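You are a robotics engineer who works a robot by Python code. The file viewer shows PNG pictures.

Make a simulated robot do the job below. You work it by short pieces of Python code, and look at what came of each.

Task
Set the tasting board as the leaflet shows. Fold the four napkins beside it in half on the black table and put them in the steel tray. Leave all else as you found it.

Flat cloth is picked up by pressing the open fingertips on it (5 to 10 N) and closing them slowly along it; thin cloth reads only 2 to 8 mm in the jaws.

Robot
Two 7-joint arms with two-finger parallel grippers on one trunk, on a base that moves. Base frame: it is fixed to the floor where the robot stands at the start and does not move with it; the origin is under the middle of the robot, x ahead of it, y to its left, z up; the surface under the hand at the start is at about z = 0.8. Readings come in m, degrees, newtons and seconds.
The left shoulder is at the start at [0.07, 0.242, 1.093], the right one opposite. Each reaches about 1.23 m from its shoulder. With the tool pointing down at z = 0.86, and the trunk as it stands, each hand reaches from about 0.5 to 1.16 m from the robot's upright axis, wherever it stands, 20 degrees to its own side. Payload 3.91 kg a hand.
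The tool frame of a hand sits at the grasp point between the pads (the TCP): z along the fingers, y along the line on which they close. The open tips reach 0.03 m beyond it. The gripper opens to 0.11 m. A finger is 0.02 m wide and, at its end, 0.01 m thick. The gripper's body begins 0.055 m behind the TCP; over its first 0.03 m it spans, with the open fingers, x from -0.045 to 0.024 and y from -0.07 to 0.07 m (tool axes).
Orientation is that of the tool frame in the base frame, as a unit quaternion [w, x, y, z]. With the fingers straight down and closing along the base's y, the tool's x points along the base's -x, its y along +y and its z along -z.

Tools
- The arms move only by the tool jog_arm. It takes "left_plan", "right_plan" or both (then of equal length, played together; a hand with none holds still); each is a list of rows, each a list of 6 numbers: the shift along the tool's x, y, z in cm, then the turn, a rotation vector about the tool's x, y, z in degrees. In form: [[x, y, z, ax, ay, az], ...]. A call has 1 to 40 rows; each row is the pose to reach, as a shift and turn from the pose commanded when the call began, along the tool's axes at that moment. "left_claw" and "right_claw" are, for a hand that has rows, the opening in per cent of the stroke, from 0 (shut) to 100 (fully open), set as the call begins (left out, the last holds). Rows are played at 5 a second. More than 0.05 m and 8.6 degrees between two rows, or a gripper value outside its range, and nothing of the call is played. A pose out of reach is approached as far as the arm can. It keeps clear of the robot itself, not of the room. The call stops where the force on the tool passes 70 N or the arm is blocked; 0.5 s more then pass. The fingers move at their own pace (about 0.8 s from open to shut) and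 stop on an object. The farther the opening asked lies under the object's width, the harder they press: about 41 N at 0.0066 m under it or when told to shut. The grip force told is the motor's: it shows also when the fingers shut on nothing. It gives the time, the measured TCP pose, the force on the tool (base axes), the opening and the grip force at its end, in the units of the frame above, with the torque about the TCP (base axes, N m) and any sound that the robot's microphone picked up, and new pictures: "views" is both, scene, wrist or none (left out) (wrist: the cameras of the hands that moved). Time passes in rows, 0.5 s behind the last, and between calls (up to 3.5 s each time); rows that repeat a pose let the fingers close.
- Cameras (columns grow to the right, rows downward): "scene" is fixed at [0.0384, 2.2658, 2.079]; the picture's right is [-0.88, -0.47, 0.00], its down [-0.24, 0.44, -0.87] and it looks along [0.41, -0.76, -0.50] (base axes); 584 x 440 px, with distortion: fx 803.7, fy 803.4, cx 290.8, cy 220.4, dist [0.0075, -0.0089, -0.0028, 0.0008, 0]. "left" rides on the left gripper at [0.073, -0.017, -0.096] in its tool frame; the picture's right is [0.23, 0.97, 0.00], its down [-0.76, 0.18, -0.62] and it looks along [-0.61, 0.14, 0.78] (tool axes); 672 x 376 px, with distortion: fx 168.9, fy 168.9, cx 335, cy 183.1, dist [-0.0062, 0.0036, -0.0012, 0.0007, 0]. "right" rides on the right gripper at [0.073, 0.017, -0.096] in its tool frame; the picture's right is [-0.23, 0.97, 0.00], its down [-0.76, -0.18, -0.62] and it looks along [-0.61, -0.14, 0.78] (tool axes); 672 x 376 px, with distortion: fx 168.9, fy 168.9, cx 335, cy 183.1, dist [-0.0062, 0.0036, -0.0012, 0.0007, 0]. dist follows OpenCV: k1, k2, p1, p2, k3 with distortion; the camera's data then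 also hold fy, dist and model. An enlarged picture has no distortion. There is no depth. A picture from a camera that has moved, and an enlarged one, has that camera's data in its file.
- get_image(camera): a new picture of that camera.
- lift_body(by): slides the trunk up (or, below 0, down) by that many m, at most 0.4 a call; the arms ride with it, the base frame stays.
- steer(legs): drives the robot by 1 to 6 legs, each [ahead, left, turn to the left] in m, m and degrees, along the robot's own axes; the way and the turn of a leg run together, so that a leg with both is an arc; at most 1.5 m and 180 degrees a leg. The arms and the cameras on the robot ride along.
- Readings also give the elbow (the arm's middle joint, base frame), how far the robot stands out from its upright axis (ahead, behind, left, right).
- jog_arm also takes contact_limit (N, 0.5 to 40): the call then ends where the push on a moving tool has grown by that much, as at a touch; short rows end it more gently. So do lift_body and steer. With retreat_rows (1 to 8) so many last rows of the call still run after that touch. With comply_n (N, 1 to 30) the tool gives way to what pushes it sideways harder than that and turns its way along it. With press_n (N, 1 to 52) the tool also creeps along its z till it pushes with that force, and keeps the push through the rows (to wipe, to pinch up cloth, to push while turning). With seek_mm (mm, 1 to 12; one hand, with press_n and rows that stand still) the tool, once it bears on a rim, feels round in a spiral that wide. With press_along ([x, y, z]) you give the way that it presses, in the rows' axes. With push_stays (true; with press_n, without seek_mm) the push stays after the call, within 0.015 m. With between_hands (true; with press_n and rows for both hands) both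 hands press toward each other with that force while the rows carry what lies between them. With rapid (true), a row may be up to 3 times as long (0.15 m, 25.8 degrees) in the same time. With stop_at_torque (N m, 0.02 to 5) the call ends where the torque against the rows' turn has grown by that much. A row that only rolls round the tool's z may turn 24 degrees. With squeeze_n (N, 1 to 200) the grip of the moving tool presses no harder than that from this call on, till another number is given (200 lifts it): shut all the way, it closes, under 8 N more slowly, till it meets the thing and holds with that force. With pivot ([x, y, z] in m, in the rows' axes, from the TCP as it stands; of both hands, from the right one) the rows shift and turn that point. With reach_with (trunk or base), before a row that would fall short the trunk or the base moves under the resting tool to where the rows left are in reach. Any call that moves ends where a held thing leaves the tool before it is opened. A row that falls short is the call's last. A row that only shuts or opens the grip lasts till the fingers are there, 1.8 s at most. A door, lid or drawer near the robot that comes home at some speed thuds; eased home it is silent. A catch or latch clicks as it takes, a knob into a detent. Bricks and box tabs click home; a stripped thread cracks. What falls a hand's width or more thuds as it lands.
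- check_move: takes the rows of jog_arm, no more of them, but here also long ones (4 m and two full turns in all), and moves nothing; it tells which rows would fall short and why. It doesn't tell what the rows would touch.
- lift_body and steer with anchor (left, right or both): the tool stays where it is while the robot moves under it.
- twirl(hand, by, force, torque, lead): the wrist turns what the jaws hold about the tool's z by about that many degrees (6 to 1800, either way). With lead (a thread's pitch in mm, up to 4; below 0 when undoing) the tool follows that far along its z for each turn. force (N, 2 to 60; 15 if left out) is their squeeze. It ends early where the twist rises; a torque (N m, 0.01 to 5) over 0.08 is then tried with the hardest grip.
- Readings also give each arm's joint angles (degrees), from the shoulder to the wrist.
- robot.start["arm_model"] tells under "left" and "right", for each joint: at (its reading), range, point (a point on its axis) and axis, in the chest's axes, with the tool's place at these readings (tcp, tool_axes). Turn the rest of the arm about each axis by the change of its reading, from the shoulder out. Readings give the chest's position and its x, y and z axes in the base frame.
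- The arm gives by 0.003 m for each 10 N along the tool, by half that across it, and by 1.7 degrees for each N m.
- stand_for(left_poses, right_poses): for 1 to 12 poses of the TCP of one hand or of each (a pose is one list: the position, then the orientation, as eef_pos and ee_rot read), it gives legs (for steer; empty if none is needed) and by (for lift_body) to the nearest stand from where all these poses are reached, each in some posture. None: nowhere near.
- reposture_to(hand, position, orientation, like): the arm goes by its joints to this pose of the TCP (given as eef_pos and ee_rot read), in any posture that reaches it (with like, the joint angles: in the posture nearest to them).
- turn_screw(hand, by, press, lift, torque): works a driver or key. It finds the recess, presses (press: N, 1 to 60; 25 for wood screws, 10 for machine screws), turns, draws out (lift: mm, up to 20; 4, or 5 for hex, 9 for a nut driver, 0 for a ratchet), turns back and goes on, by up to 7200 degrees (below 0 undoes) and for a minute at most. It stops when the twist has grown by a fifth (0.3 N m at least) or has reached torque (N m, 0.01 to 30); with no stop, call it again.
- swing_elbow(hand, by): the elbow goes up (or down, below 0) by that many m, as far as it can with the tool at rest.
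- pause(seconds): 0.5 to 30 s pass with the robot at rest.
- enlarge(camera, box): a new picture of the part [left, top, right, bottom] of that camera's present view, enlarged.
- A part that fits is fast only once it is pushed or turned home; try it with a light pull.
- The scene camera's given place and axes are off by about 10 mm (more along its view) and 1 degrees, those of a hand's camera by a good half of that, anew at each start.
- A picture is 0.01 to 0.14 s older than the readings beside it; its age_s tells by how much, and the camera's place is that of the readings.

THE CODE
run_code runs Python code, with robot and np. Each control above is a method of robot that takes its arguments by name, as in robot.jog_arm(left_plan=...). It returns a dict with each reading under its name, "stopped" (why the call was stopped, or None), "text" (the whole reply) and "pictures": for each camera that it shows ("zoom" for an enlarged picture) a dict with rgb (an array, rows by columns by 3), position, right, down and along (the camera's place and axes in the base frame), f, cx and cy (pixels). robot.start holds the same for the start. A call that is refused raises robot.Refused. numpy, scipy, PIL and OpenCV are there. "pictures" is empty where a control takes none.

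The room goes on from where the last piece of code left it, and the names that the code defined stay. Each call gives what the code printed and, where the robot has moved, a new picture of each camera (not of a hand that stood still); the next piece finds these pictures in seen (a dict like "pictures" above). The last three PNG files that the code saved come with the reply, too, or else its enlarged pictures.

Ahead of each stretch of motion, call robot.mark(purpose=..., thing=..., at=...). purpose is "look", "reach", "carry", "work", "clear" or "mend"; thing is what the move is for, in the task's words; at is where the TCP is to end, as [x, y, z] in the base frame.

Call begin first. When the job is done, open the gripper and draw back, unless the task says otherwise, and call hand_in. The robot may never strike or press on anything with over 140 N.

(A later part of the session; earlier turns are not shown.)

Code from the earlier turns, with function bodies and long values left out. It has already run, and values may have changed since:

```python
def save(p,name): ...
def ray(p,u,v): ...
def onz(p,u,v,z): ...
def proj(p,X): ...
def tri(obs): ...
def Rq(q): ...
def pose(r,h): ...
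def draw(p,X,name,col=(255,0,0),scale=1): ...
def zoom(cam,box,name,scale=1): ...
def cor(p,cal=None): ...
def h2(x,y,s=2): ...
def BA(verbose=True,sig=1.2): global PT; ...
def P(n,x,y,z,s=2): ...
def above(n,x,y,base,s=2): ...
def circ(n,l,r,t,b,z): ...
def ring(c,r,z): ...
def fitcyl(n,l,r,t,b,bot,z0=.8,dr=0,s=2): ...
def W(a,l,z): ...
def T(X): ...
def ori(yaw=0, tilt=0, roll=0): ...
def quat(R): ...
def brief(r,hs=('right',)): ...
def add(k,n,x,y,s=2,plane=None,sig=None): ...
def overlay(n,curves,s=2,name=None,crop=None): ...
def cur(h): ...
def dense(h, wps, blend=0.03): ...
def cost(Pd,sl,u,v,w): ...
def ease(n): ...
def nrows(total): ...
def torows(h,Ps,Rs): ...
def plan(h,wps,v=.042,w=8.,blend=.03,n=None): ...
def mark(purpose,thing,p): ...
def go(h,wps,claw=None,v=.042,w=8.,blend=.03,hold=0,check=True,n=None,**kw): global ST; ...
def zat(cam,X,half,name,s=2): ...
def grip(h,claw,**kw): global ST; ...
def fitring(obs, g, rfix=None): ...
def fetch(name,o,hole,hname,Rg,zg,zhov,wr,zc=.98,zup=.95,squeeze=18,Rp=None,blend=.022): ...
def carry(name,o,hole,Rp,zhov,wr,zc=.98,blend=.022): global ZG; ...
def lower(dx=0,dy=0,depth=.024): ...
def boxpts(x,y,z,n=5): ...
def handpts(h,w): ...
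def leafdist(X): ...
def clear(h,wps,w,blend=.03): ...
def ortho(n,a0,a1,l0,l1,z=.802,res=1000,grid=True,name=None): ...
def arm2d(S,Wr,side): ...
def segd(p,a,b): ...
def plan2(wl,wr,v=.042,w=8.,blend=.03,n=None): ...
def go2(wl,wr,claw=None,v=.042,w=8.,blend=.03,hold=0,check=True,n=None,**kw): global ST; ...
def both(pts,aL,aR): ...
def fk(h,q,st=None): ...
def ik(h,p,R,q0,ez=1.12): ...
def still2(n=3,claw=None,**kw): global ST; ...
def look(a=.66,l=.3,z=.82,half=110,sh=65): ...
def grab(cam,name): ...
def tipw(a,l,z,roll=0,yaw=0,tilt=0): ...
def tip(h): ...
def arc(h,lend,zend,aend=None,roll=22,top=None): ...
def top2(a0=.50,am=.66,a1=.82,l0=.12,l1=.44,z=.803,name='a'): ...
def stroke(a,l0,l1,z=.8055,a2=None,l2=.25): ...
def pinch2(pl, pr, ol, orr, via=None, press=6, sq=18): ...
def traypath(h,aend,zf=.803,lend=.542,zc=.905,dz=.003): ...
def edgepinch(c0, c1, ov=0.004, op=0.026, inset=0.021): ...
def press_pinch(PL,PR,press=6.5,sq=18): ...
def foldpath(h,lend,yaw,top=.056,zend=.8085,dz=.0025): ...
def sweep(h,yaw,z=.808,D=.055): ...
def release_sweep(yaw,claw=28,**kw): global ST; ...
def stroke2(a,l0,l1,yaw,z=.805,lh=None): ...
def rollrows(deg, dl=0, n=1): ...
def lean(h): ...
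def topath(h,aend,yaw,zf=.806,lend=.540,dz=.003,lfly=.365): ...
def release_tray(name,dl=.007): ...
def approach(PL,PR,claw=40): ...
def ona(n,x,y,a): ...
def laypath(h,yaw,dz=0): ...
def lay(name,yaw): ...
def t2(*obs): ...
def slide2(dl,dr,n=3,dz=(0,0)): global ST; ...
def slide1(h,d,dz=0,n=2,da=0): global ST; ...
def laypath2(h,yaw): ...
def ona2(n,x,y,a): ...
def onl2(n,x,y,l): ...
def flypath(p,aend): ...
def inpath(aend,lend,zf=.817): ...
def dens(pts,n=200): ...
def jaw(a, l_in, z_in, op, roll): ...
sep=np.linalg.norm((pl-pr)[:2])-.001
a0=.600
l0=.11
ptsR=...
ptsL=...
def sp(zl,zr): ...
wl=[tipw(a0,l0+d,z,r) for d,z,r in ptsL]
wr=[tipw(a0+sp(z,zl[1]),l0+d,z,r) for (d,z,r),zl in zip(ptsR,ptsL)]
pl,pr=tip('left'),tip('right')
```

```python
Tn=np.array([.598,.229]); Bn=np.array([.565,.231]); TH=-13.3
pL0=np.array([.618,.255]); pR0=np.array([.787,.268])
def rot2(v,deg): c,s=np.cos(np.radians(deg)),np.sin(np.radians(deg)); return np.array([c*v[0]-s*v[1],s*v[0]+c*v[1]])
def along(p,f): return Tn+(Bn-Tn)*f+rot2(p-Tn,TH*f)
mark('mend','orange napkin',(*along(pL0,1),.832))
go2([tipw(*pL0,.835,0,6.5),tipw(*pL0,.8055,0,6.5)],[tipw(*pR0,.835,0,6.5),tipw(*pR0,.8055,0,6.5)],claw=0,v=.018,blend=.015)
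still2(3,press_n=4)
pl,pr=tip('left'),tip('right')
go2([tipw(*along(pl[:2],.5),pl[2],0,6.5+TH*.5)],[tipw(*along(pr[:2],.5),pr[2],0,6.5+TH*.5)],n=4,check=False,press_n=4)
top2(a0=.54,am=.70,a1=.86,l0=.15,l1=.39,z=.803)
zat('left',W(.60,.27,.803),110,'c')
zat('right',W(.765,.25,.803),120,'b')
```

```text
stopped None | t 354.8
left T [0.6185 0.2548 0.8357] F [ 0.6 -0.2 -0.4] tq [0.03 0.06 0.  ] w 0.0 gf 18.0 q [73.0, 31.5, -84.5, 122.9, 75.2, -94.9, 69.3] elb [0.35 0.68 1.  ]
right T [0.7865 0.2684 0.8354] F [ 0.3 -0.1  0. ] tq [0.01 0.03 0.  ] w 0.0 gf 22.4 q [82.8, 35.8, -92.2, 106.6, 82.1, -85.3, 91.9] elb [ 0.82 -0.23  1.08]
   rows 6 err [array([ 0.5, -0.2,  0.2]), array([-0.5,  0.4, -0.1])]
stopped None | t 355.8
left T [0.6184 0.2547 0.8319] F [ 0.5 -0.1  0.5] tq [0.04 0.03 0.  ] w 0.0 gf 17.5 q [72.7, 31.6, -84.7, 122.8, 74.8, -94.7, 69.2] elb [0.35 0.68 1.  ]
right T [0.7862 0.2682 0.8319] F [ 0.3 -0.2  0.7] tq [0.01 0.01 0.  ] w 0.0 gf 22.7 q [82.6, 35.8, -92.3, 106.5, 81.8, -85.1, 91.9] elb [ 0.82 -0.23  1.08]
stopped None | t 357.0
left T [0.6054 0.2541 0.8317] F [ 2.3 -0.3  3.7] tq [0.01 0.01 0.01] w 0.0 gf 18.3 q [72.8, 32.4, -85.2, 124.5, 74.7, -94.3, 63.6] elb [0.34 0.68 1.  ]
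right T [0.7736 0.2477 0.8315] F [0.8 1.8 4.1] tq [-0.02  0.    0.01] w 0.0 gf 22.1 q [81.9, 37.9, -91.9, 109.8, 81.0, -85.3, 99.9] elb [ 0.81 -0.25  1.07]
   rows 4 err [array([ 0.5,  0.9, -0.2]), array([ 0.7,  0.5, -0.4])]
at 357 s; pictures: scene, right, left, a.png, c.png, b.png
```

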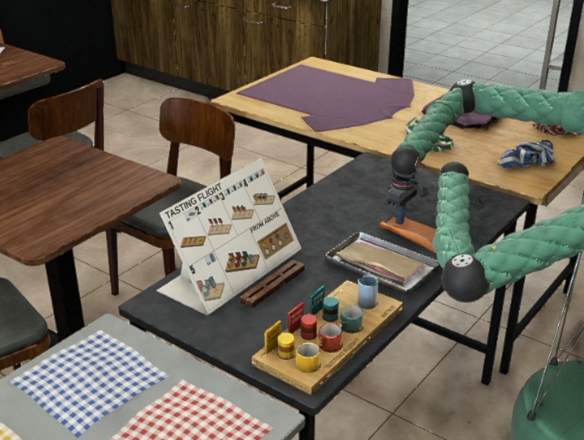

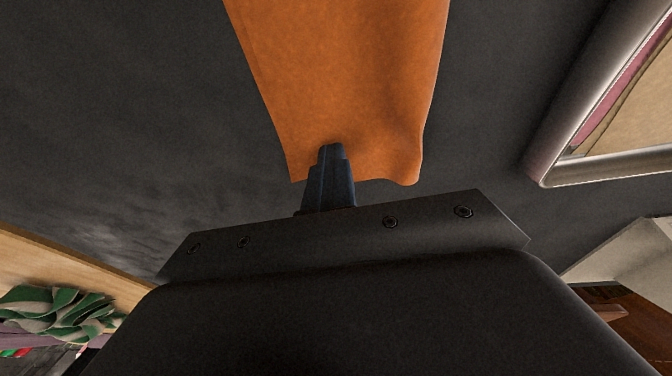

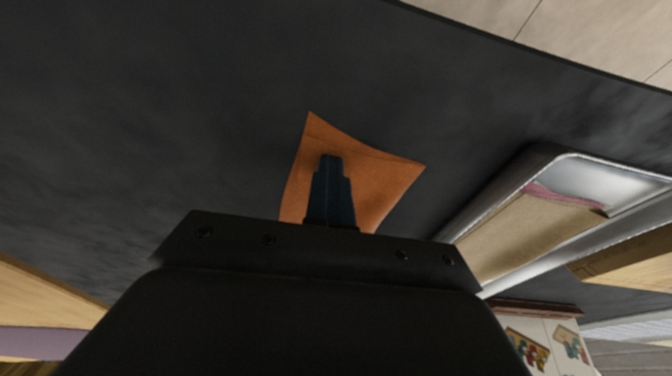

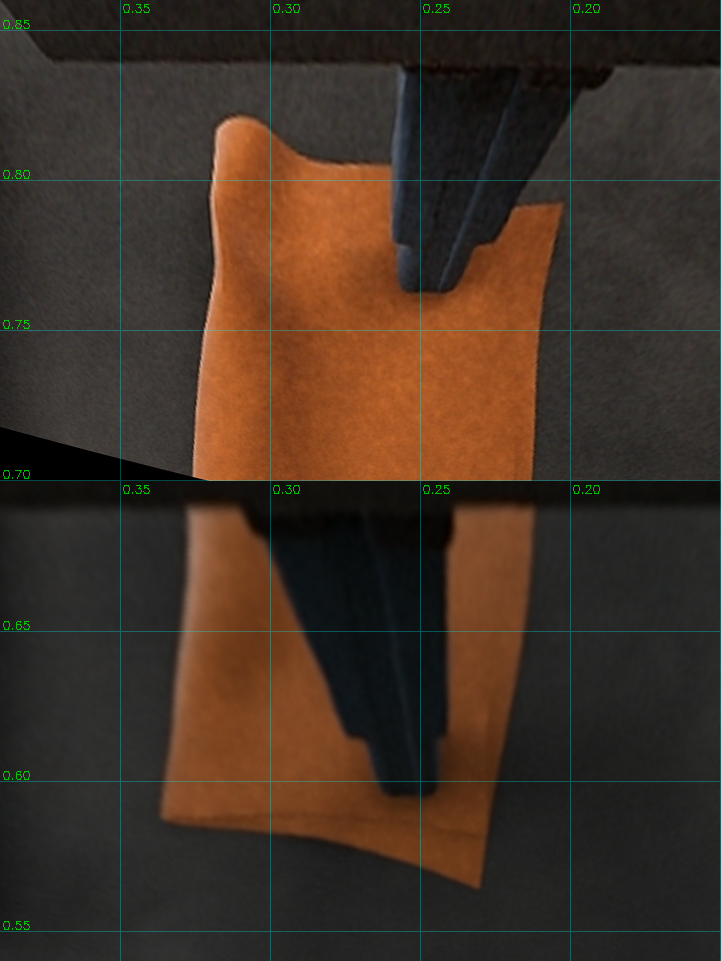

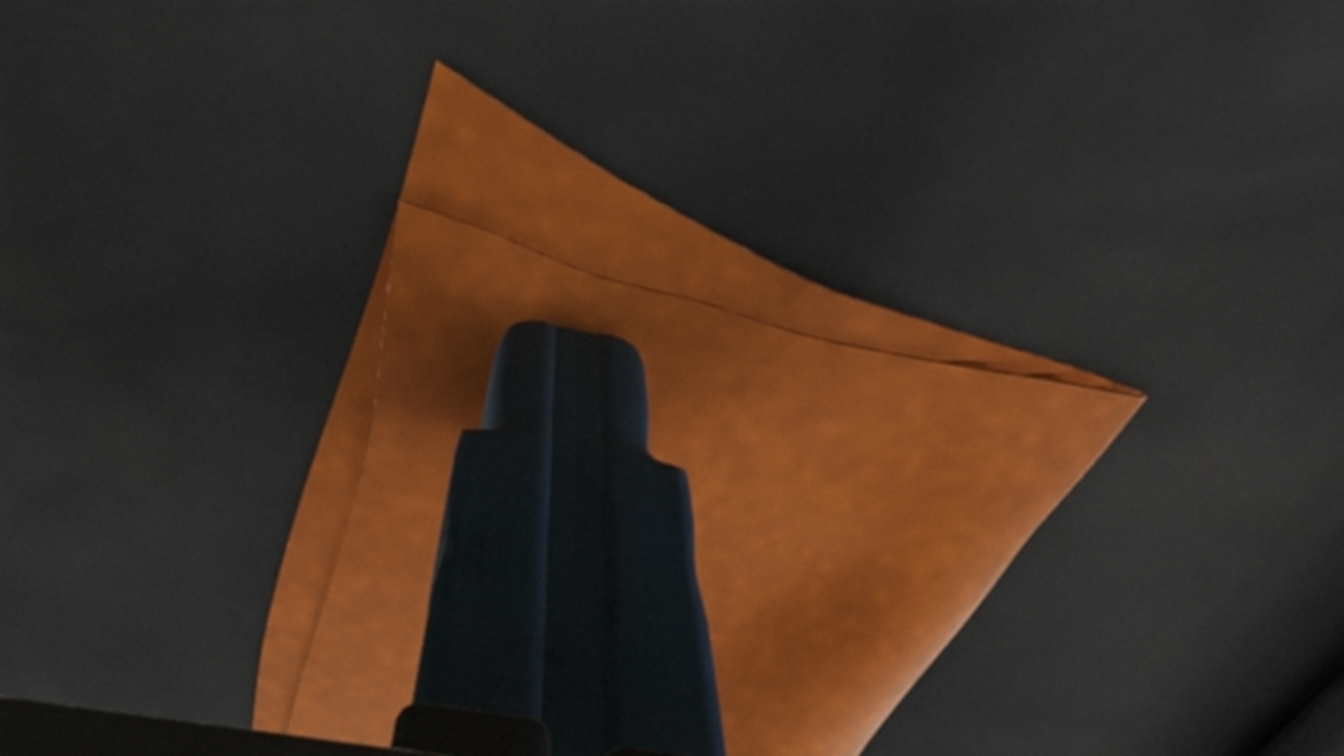

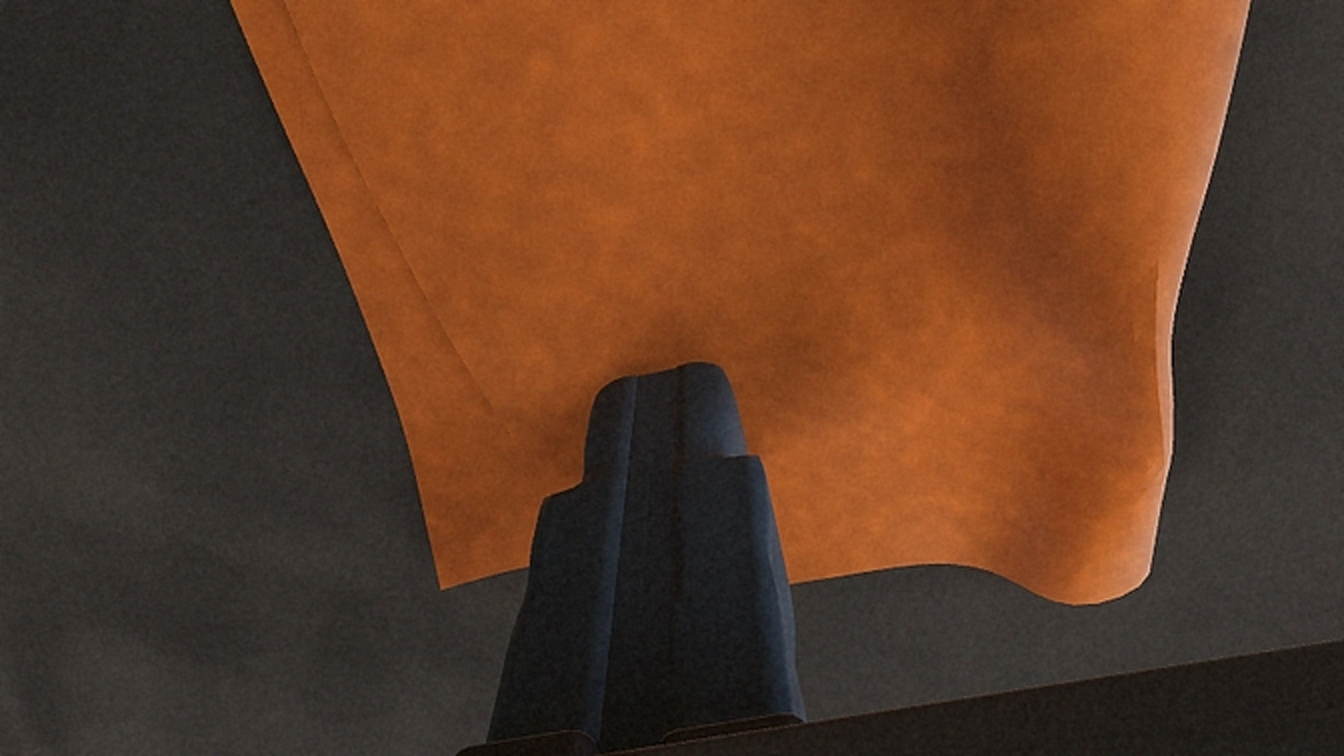

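```python
pl,pr=tip('left'),tip('right')
ql,qr=along(pL0,1),along(pR0,1); print(ql,qr)
go2([tipw(*ql,pl[2],0,6.5+TH)],[tipw(*qr,pr[2],0,6.5+TH)],n=4,check=False,press_n=4)
top2(a0=.54,am=.70,a1=.86,l0=.15,l1=.39,z=.803)
zat('left',W(.59,.27,.803),110,'c')
zat('scene',W(.69,.26,.81),52,'d')
```

```text
[0.5904 0.2517] [0.7579 0.2255]
stopped None | t 358.2
left T [0.5901 0.2515 0.8317] F [ 2.6 -0.2  4.1] tq [0.09 0.   0.  ] w 0.0 gf 18.1 q [72.9, 33.0, -85.8, 126.4, 74.8, -94.1, 58.0] elb [0.34 0.68 1.  ]
right T [0.7573 0.2255 0.8316] F [1.4 1.2 3. ] tq [-0.03  0.02  0.  ] w 0.0 gf 22.8 q [81.3, 40.0, -91.7, 113.5, 80.2, -85.8, 108.0] elb [ 0.81 -0.27  1.07]
   rows 4 err [array([-0.4, -0.2, -0. ]), array([-0.6,  0. ,  0.1])]
at 358 s; pictures: scene, right, left, a.png, c.png, d.png
```

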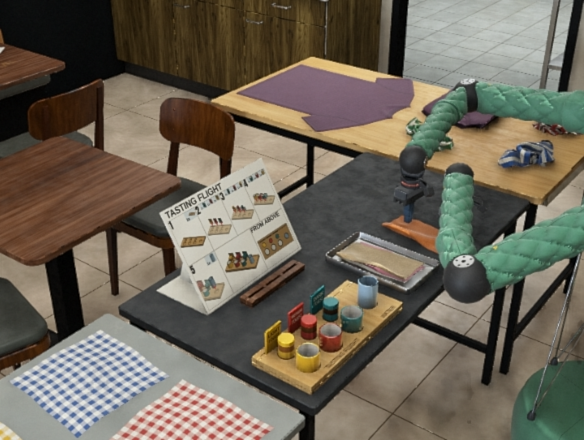

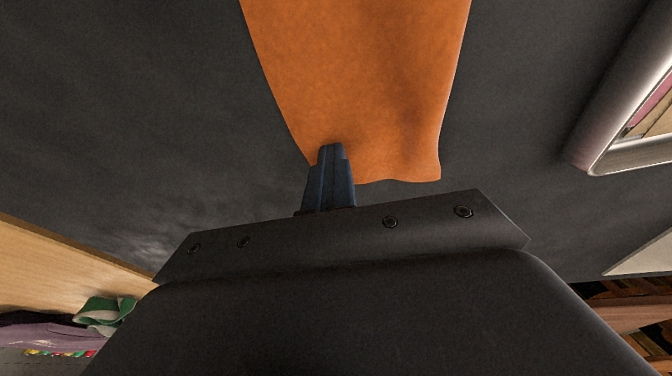

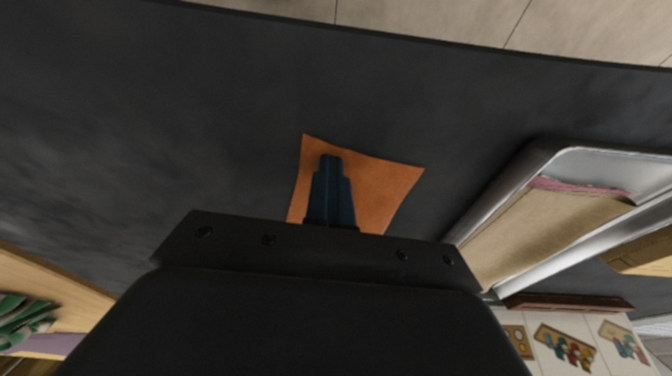

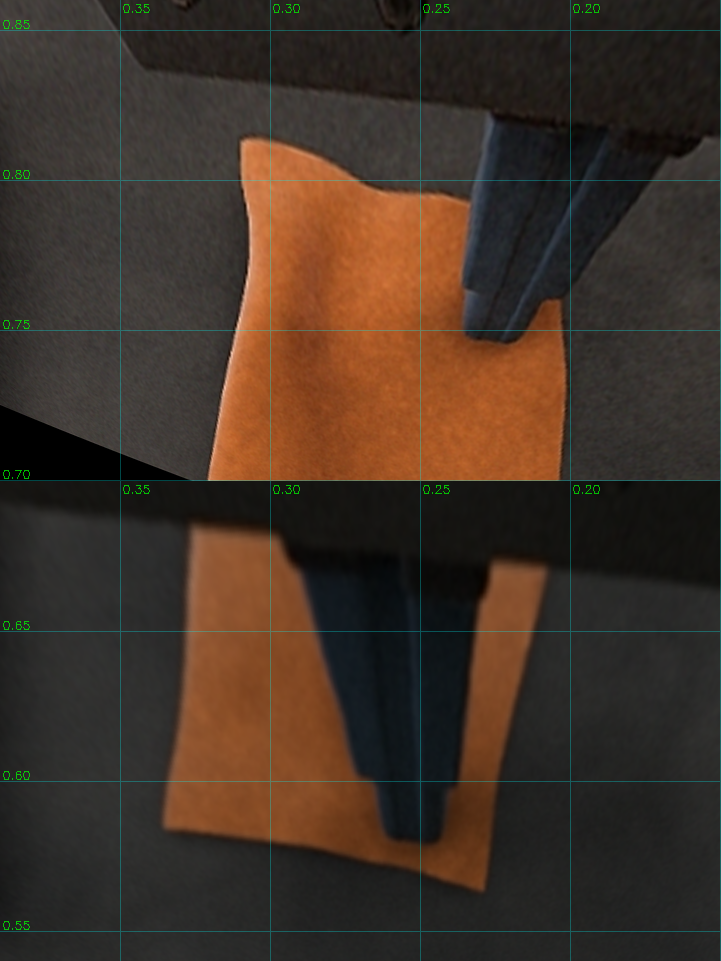

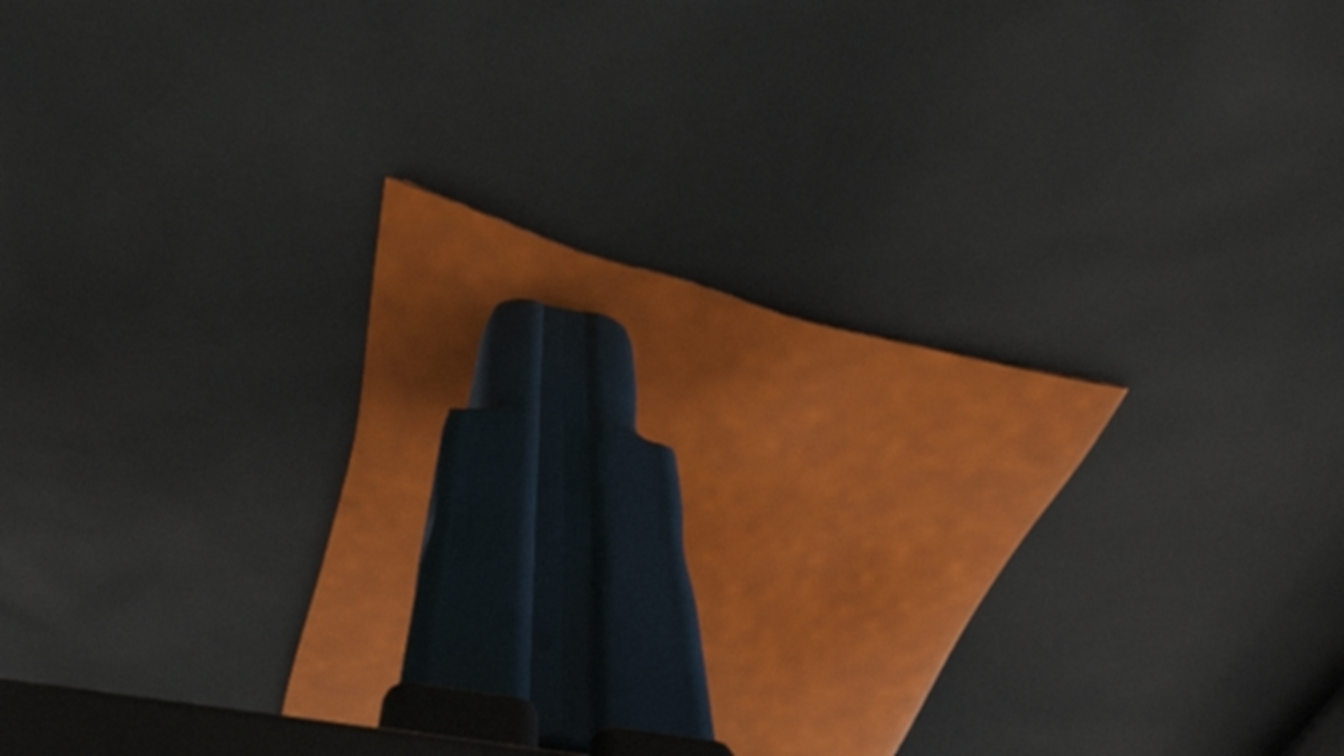

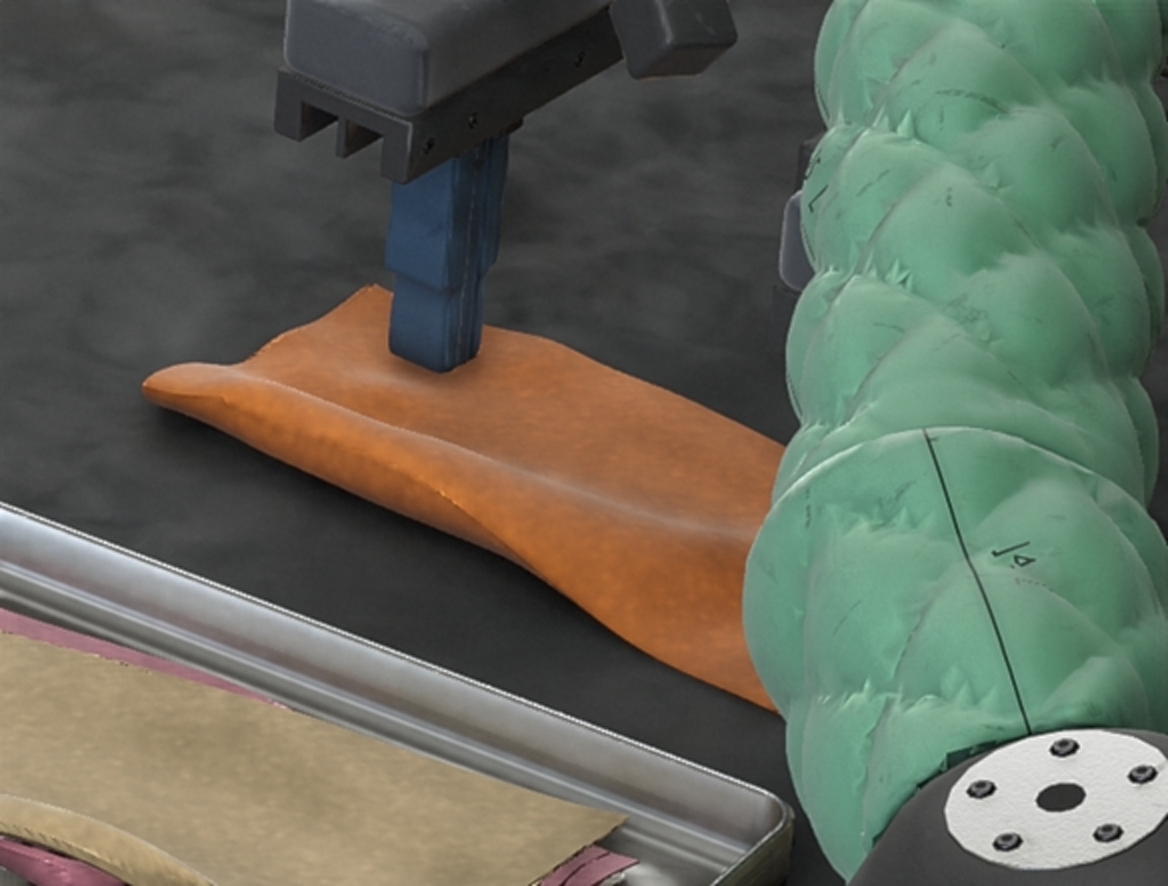

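```python
pl,pr=tip('left'),tip('right'); dd=np.array([-.0012,-.010])
go2([tipw(*(pl[:2]+dd),pl[2],0,-6.8)],[tipw(*(pr[:2]+dd),pr[2],0,-6.8)],n=2,check=False,press_n=4)
pl,pr=tip('left'),tip('right')
mark('reach','orange napkin',(.607,.320,.832))
go2([tipw(pl[0],pl[1],.822,0,-7),tipw(.600,.29,.846,-1,-7),tipw(.607,.320,.844,-2,-7)],[tipw(pr[0],pr[1],.822,0,-7),tipw(.768,.265,.846,-1,-7),tipw(.777,.296,.844,-2,-7)],v=.025,blend=.012,claw=.028/.0011)
top2(a0=.54,am=.70,a1=.86,l0=.15,l1=.39,z=.805)
zat('left',W(.59,.29,.803),75,'c')
zat('scene',W(.69,.26,.81),52,'d')
```

```text
stopped None | t 359.2
left T [0.5886 0.2417 0.8317] F [0.7 0.1 3.5] tq [0.07 0.02 0.  ] w 0.0 gf 18.0 q [72.8, 32.0, -85.8, 126.3, 75.2, -94.5, 58.8] elb [0.34 0.68 1.  ]
right T [0.7563 0.2158 0.8316] F [-0.2  1.5  3.5] tq [0.02 0.03 0.  ] w 0.0 gf 22.8 q [81.2, 41.0, -91.5, 114.3, 80.6, -86.0, 108.1] elb [ 0.81 -0.28  1.07]
   rows 2 err [array([-0.4,  0.2, -0. ]), array([ 0.1,  0.3, -0. ])]
stopped None | t 360.9
left T [0.6074 0.3211 0.8734] F [ 0.6 -0.2 -0.2] tq [0.03 0.05 0.  ] w 0.028 gf 0.1 q [75.0, 39.0, -81.3, 124.2, 80.5, -94.3, 49.4] elb [0.29 0.72 1.03]
right T [0.7767 0.2969 0.872 ] F [0.2 0.1 0. ] tq [-0.02  0.02  0.  ] w 0.028 gf 0.0 q [83.7, 32.2, -89.3, 104.7, 84.1, -90.7, 106.9] elb [ 0.82 -0.2   1.08]
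   rows 6 err [array([ 0.3,  0.1, -0.6]), array([-0.5, -0.1, -2. ])]
at 361 s; pictures: scene, right, left, a.png, c.png, d.png
```

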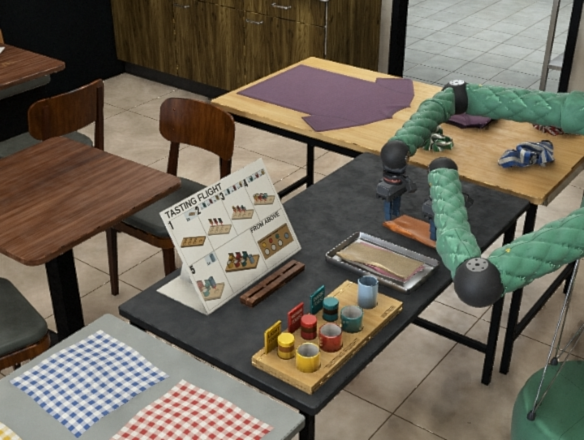

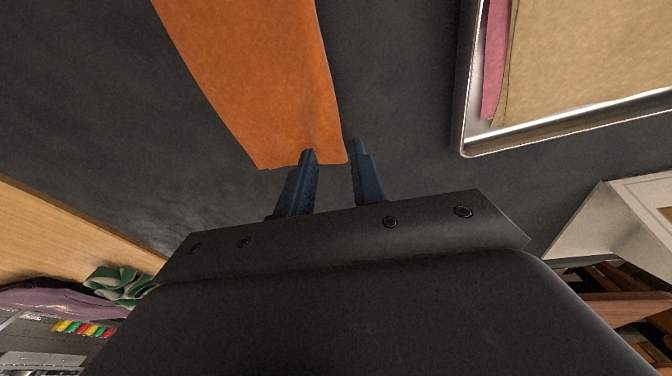

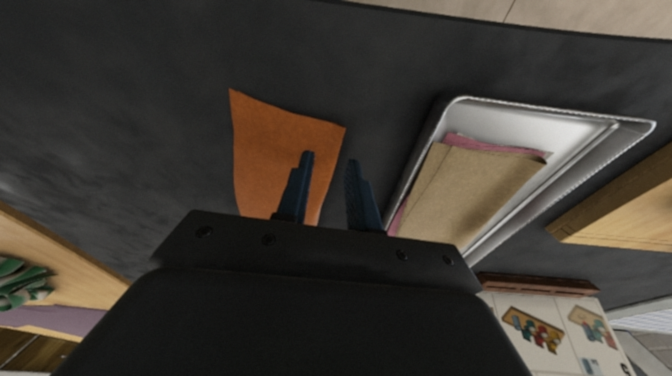

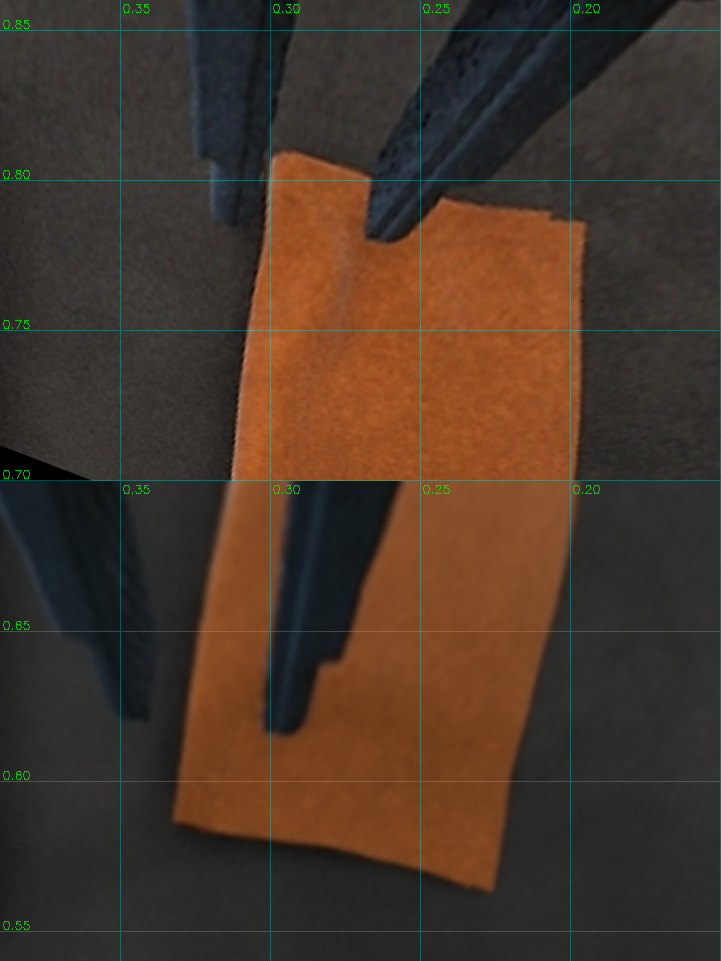

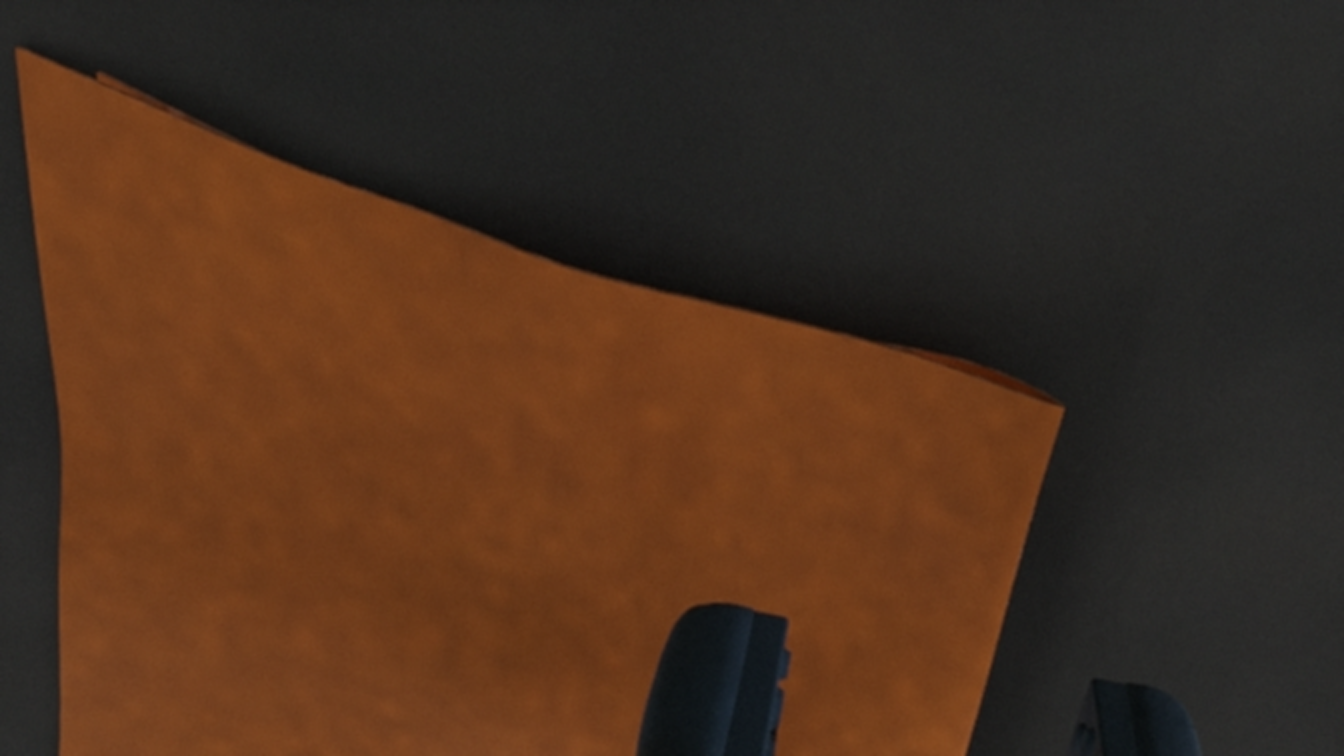

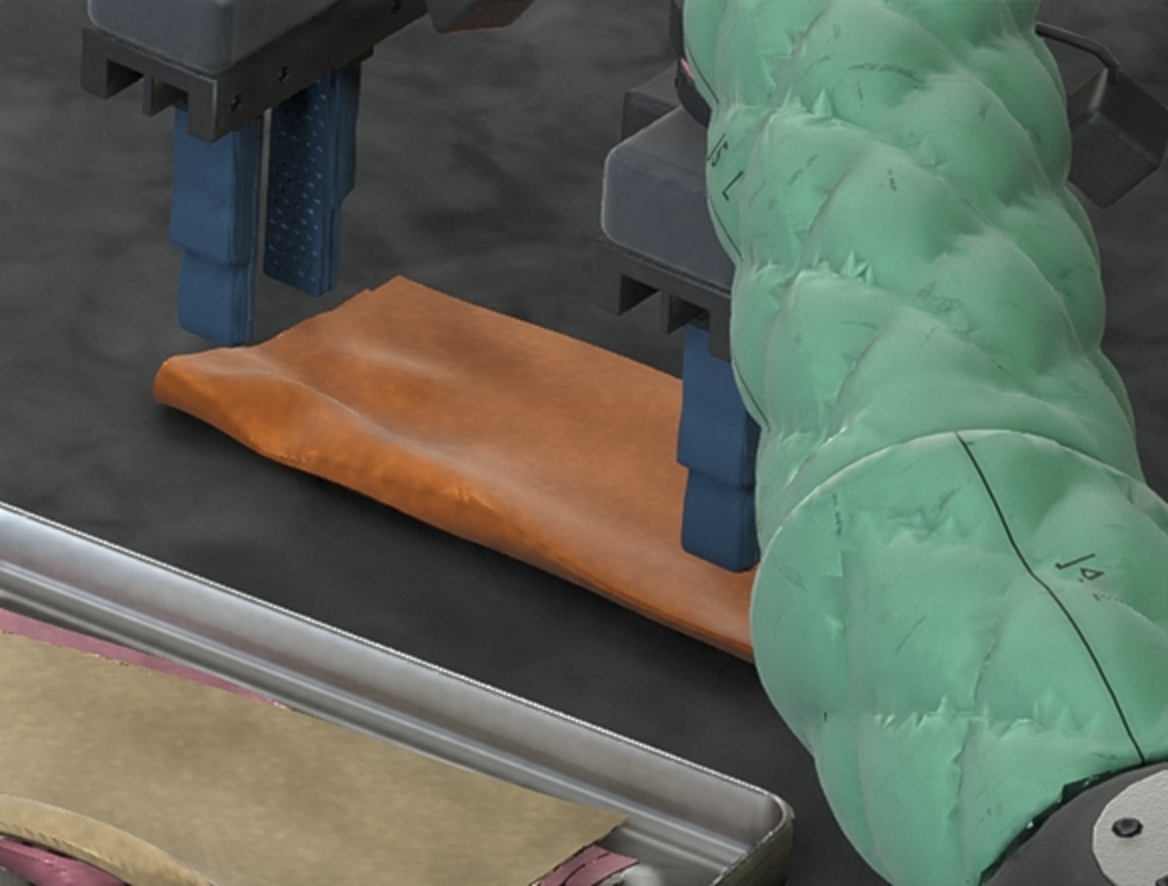

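```python
PL=(.611,.3215); PR=(.779,.2965)
go2([tipw(*PL,.828,-2,-8),tipw(*PL,.8055,-2,-8)],[tipw(*PR,.828,-2,-8),tipw(*PR,.8055,-2,-8)],v=.02,blend=.02)
still2(4,press_n=6.5)
still2(5,claw=0,press_n=6.5,squeeze_n=18)
top2(a0=.54,am=.70,a1=.86,l0=.15,l1=.39,z=.803)
zat('left',W(.60,.29,.803),90,'c')
zat('right',W(.77,.27,.803),100,'b')
```

```text
stopped None | t 362.2
left T [0.6109 0.3223 0.8347] F [ 0.4 -0.2 -0.3] tq [0.02 0.04 0.01] w 0.028 gf 0.1 q [73.4, 39.1, -83.4, 123.1, 77.8, -91.7, 47.6] elb [0.29 0.71 1.01]
right T [0.7791 0.2981 0.835 ] F [0.3 0.1 0.1] tq [-0.02  0.03 -0.01] w 0.028 gf 0.0 q [82.5, 31.9, -91.2, 103.7, 82.7, -88.5, 107.6] elb [ 0.82 -0.2   1.07]
   rows 4 err [array([-0.3, -0.3, -0.8]), array([-0. ,  0.6, -0.5])]
stopped None | t 363.1
left T [0.6108 0.3222 0.8308] F [0.6 0.7 7.8] tq [ 0.06  0.14 -0.07] w 0.0278 gf 0.1 q [73.0, 39.1, -83.6, 122.8, 77.4, -91.5, 47.4] elb [0.29 0.71 1.01]
right T [0.7793 0.2977 0.8306] F [ 1.4 -0.1  7.3] tq [-0.06  0.    0.01] w 0.028 gf 0.6 q [82.2, 31.9, -91.3, 103.5, 82.3, -88.2, 107.4] elb [ 0.82 -0.2   1.07]
stopped None | t 366.0
left T [0.6113 0.3221 0.8312] F [ 0.8 -1.   8.3] tq [ 0.01  0.12 -0.01] w 0.002 gf 16.8 q [73.1, 38.9, -83.6, 122.6, 77.7, -91.9, 47.2] elb [0.29 0.71 1.01]
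right T [0.7791 0.298  0.831 ] F [-0.6  1.6  5.8] tq [-0.02  0.04  0.  ] w 0.002 gf 21.2 q [82.1, 31.9, -91.2, 103.6, 82.2, -88.1, 107.4] elb [ 0.82 -0.2   1.06]
at 366 s; pictures: scene, right, left, a.png, c.png, b.png
```

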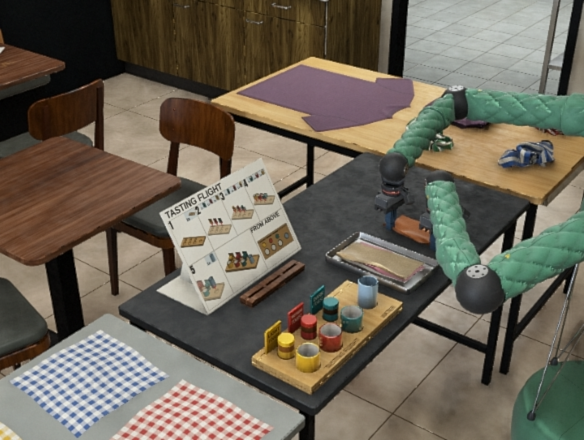

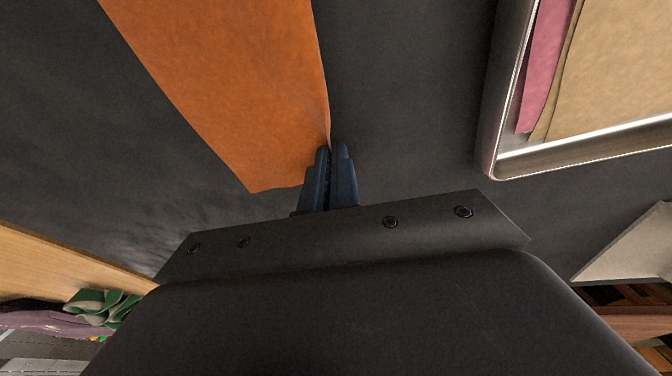

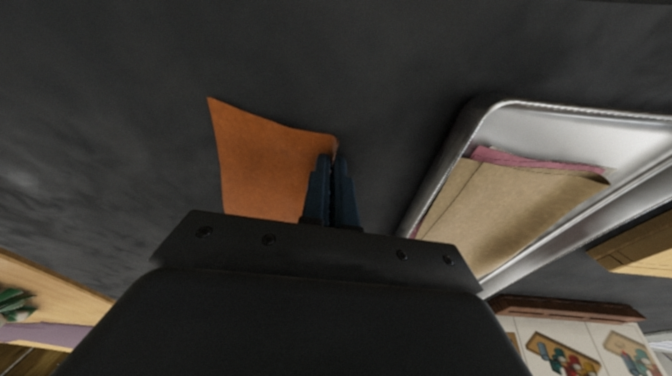

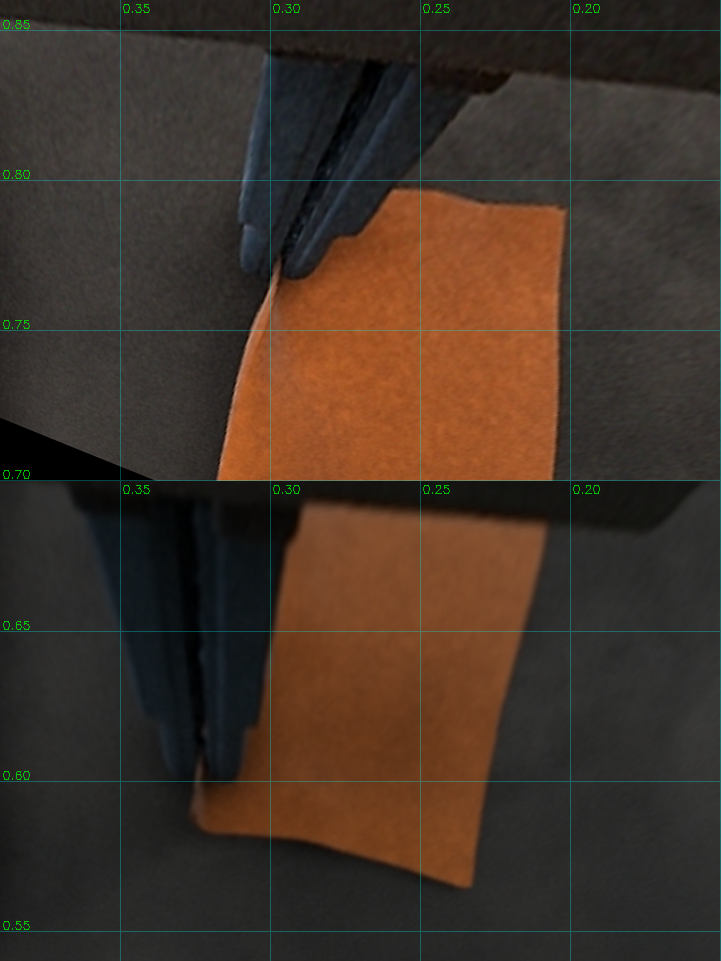

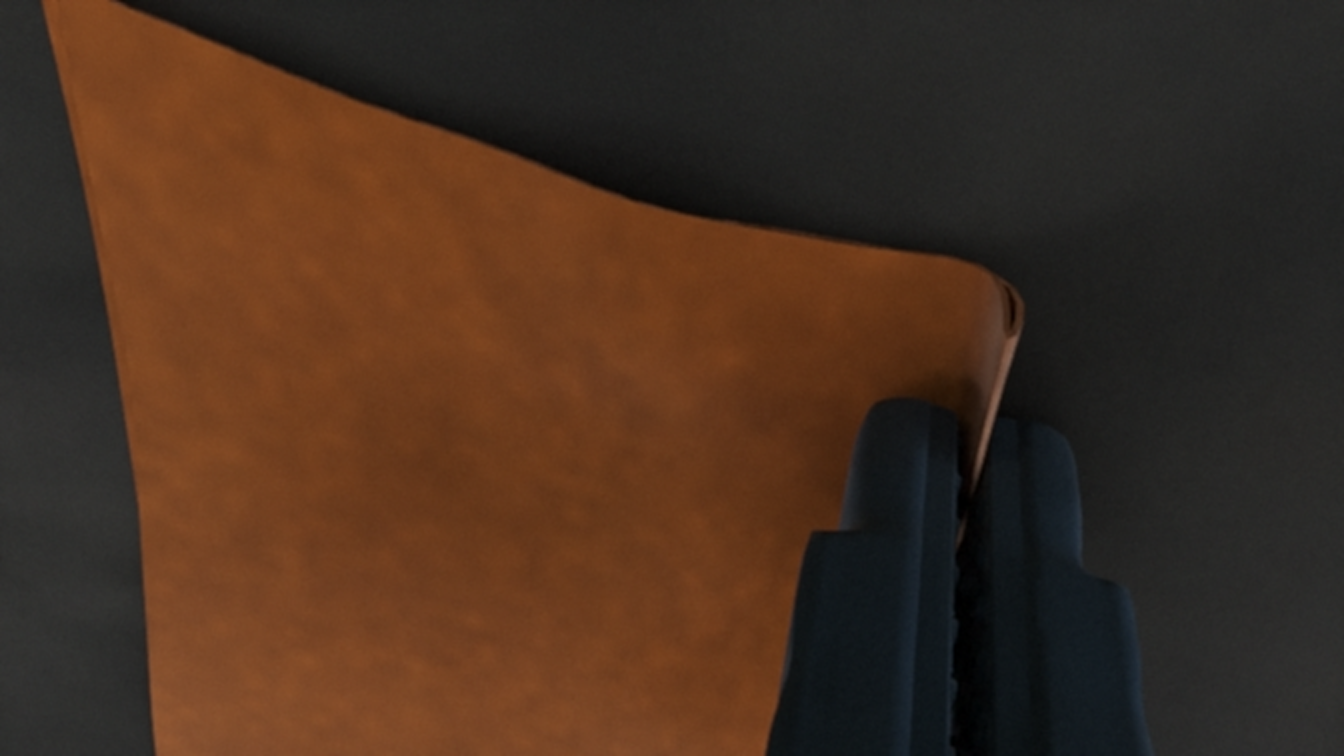

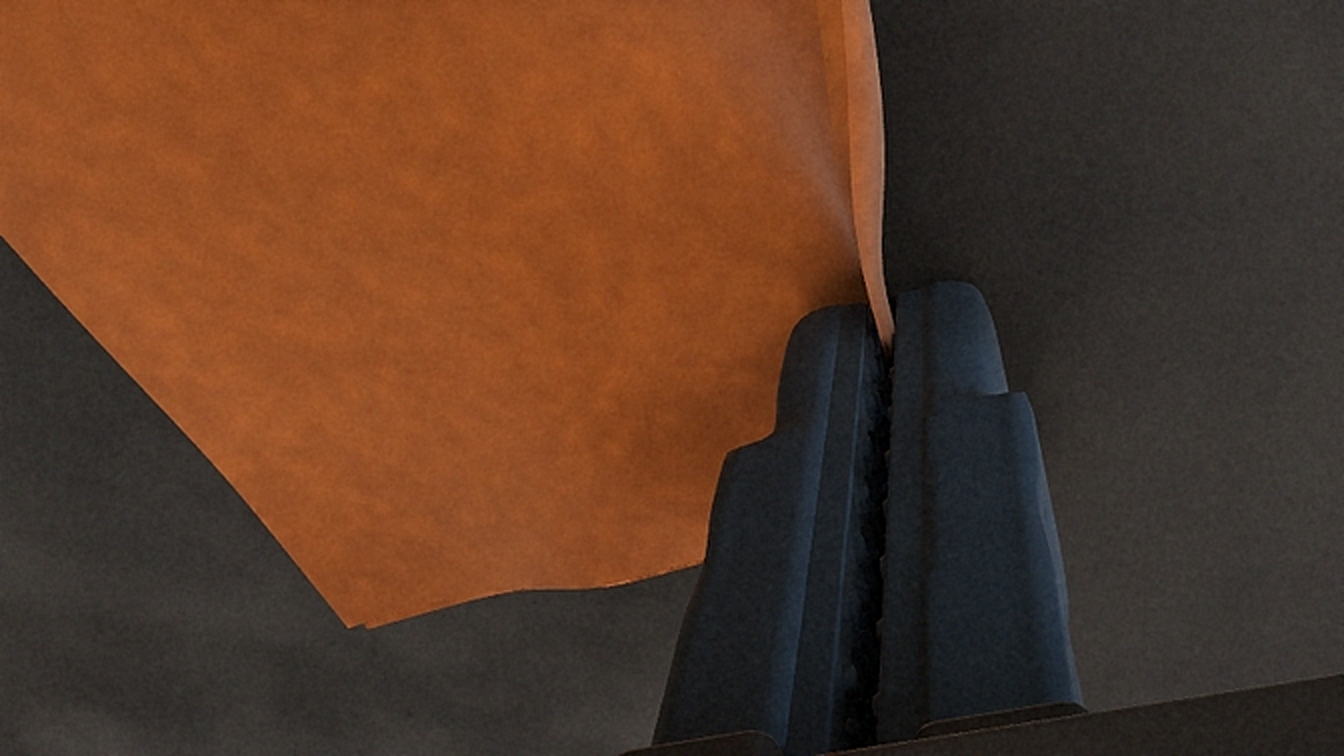

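```python
pl,pr=tip('left'),tip('right'); sep=np.linalg.norm((pl-pr)[:2])-.0008; y0=np.degrees(np.arctan2(pr[1]-pl[1],pr[0]-pl[0])); print(pl,pr,sep,y0)
mid=(pl+pr)/2
pts=[(mid[0],mid[1]-.004,.850,-2,y0),(.696,.325,.912,-2,-5),(.696,.41,.912,-7,1),(.696,.481,.888,-13,2),(.696,.517,.858,-18,2),(.696,.537,.834,-20,2)]
def pair(pts,sep,dz=0):
    wl=[];wr=[]
    for a,l,z,r,y in pts:
        u=np.array([np.cos(np.radians(y)),np.sin(np.radians(y))])*sep/2
        wl.append(tipw(a-u[0],l-u[1],z+dz,r,y)); wr.append(tipw(a+u[0],l+u[1],z+dz,r,y))
    return wl,wr
mark('carry','orange napkin',(.611,.544,.862))
go2(*pair(pts,sep,.003),v=.023,blend=.025)
print(tip('left'),tip('right'))
top2(a0=.52,am=.70,a1=.86,l0=.38,l1=.62,z=.812)
zat('scene',W(.69,.50,.812),52,'d')
zat('left',W(.61,.49,.812),85,'c')
```

```text
[0.6111 0.321  0.8012] [0.779 0.297 0.801] 0.16886446476806863 -8.133136815119324
stopped None | t 370.7
left T [0.6123 0.5443 0.8629] F [ 0.6 -0.4 -0.4] tq [ 0.05  0.05 -0.03] w 0.002 gf 16.8 q [68.9, 56.7, -72.1, 110.0, 96.3, -84.8, 25.2] elb [0.13 0.77 1.02]
right T [0.78   0.5503 0.8631] F [ 0.1 -0.6 -0.5] tq [ 0.07  0.01 -0.01] w 0.002 gf 21.1 q [87.1, -2.1, -94.8, 60.1, 88.4, -103.8, 87.7] elb [0.73 0.11 1.1 ]
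   rows 18 err [array([ 1.1, -0. , -2.3]), array([ 0. ,  0.1, -2.1])]
[0.6129 0.5342 0.8347] [0.7805 0.5401 0.8349]
at 371 s; pictures: scene, right, left, a.png, d.png, c.png
```

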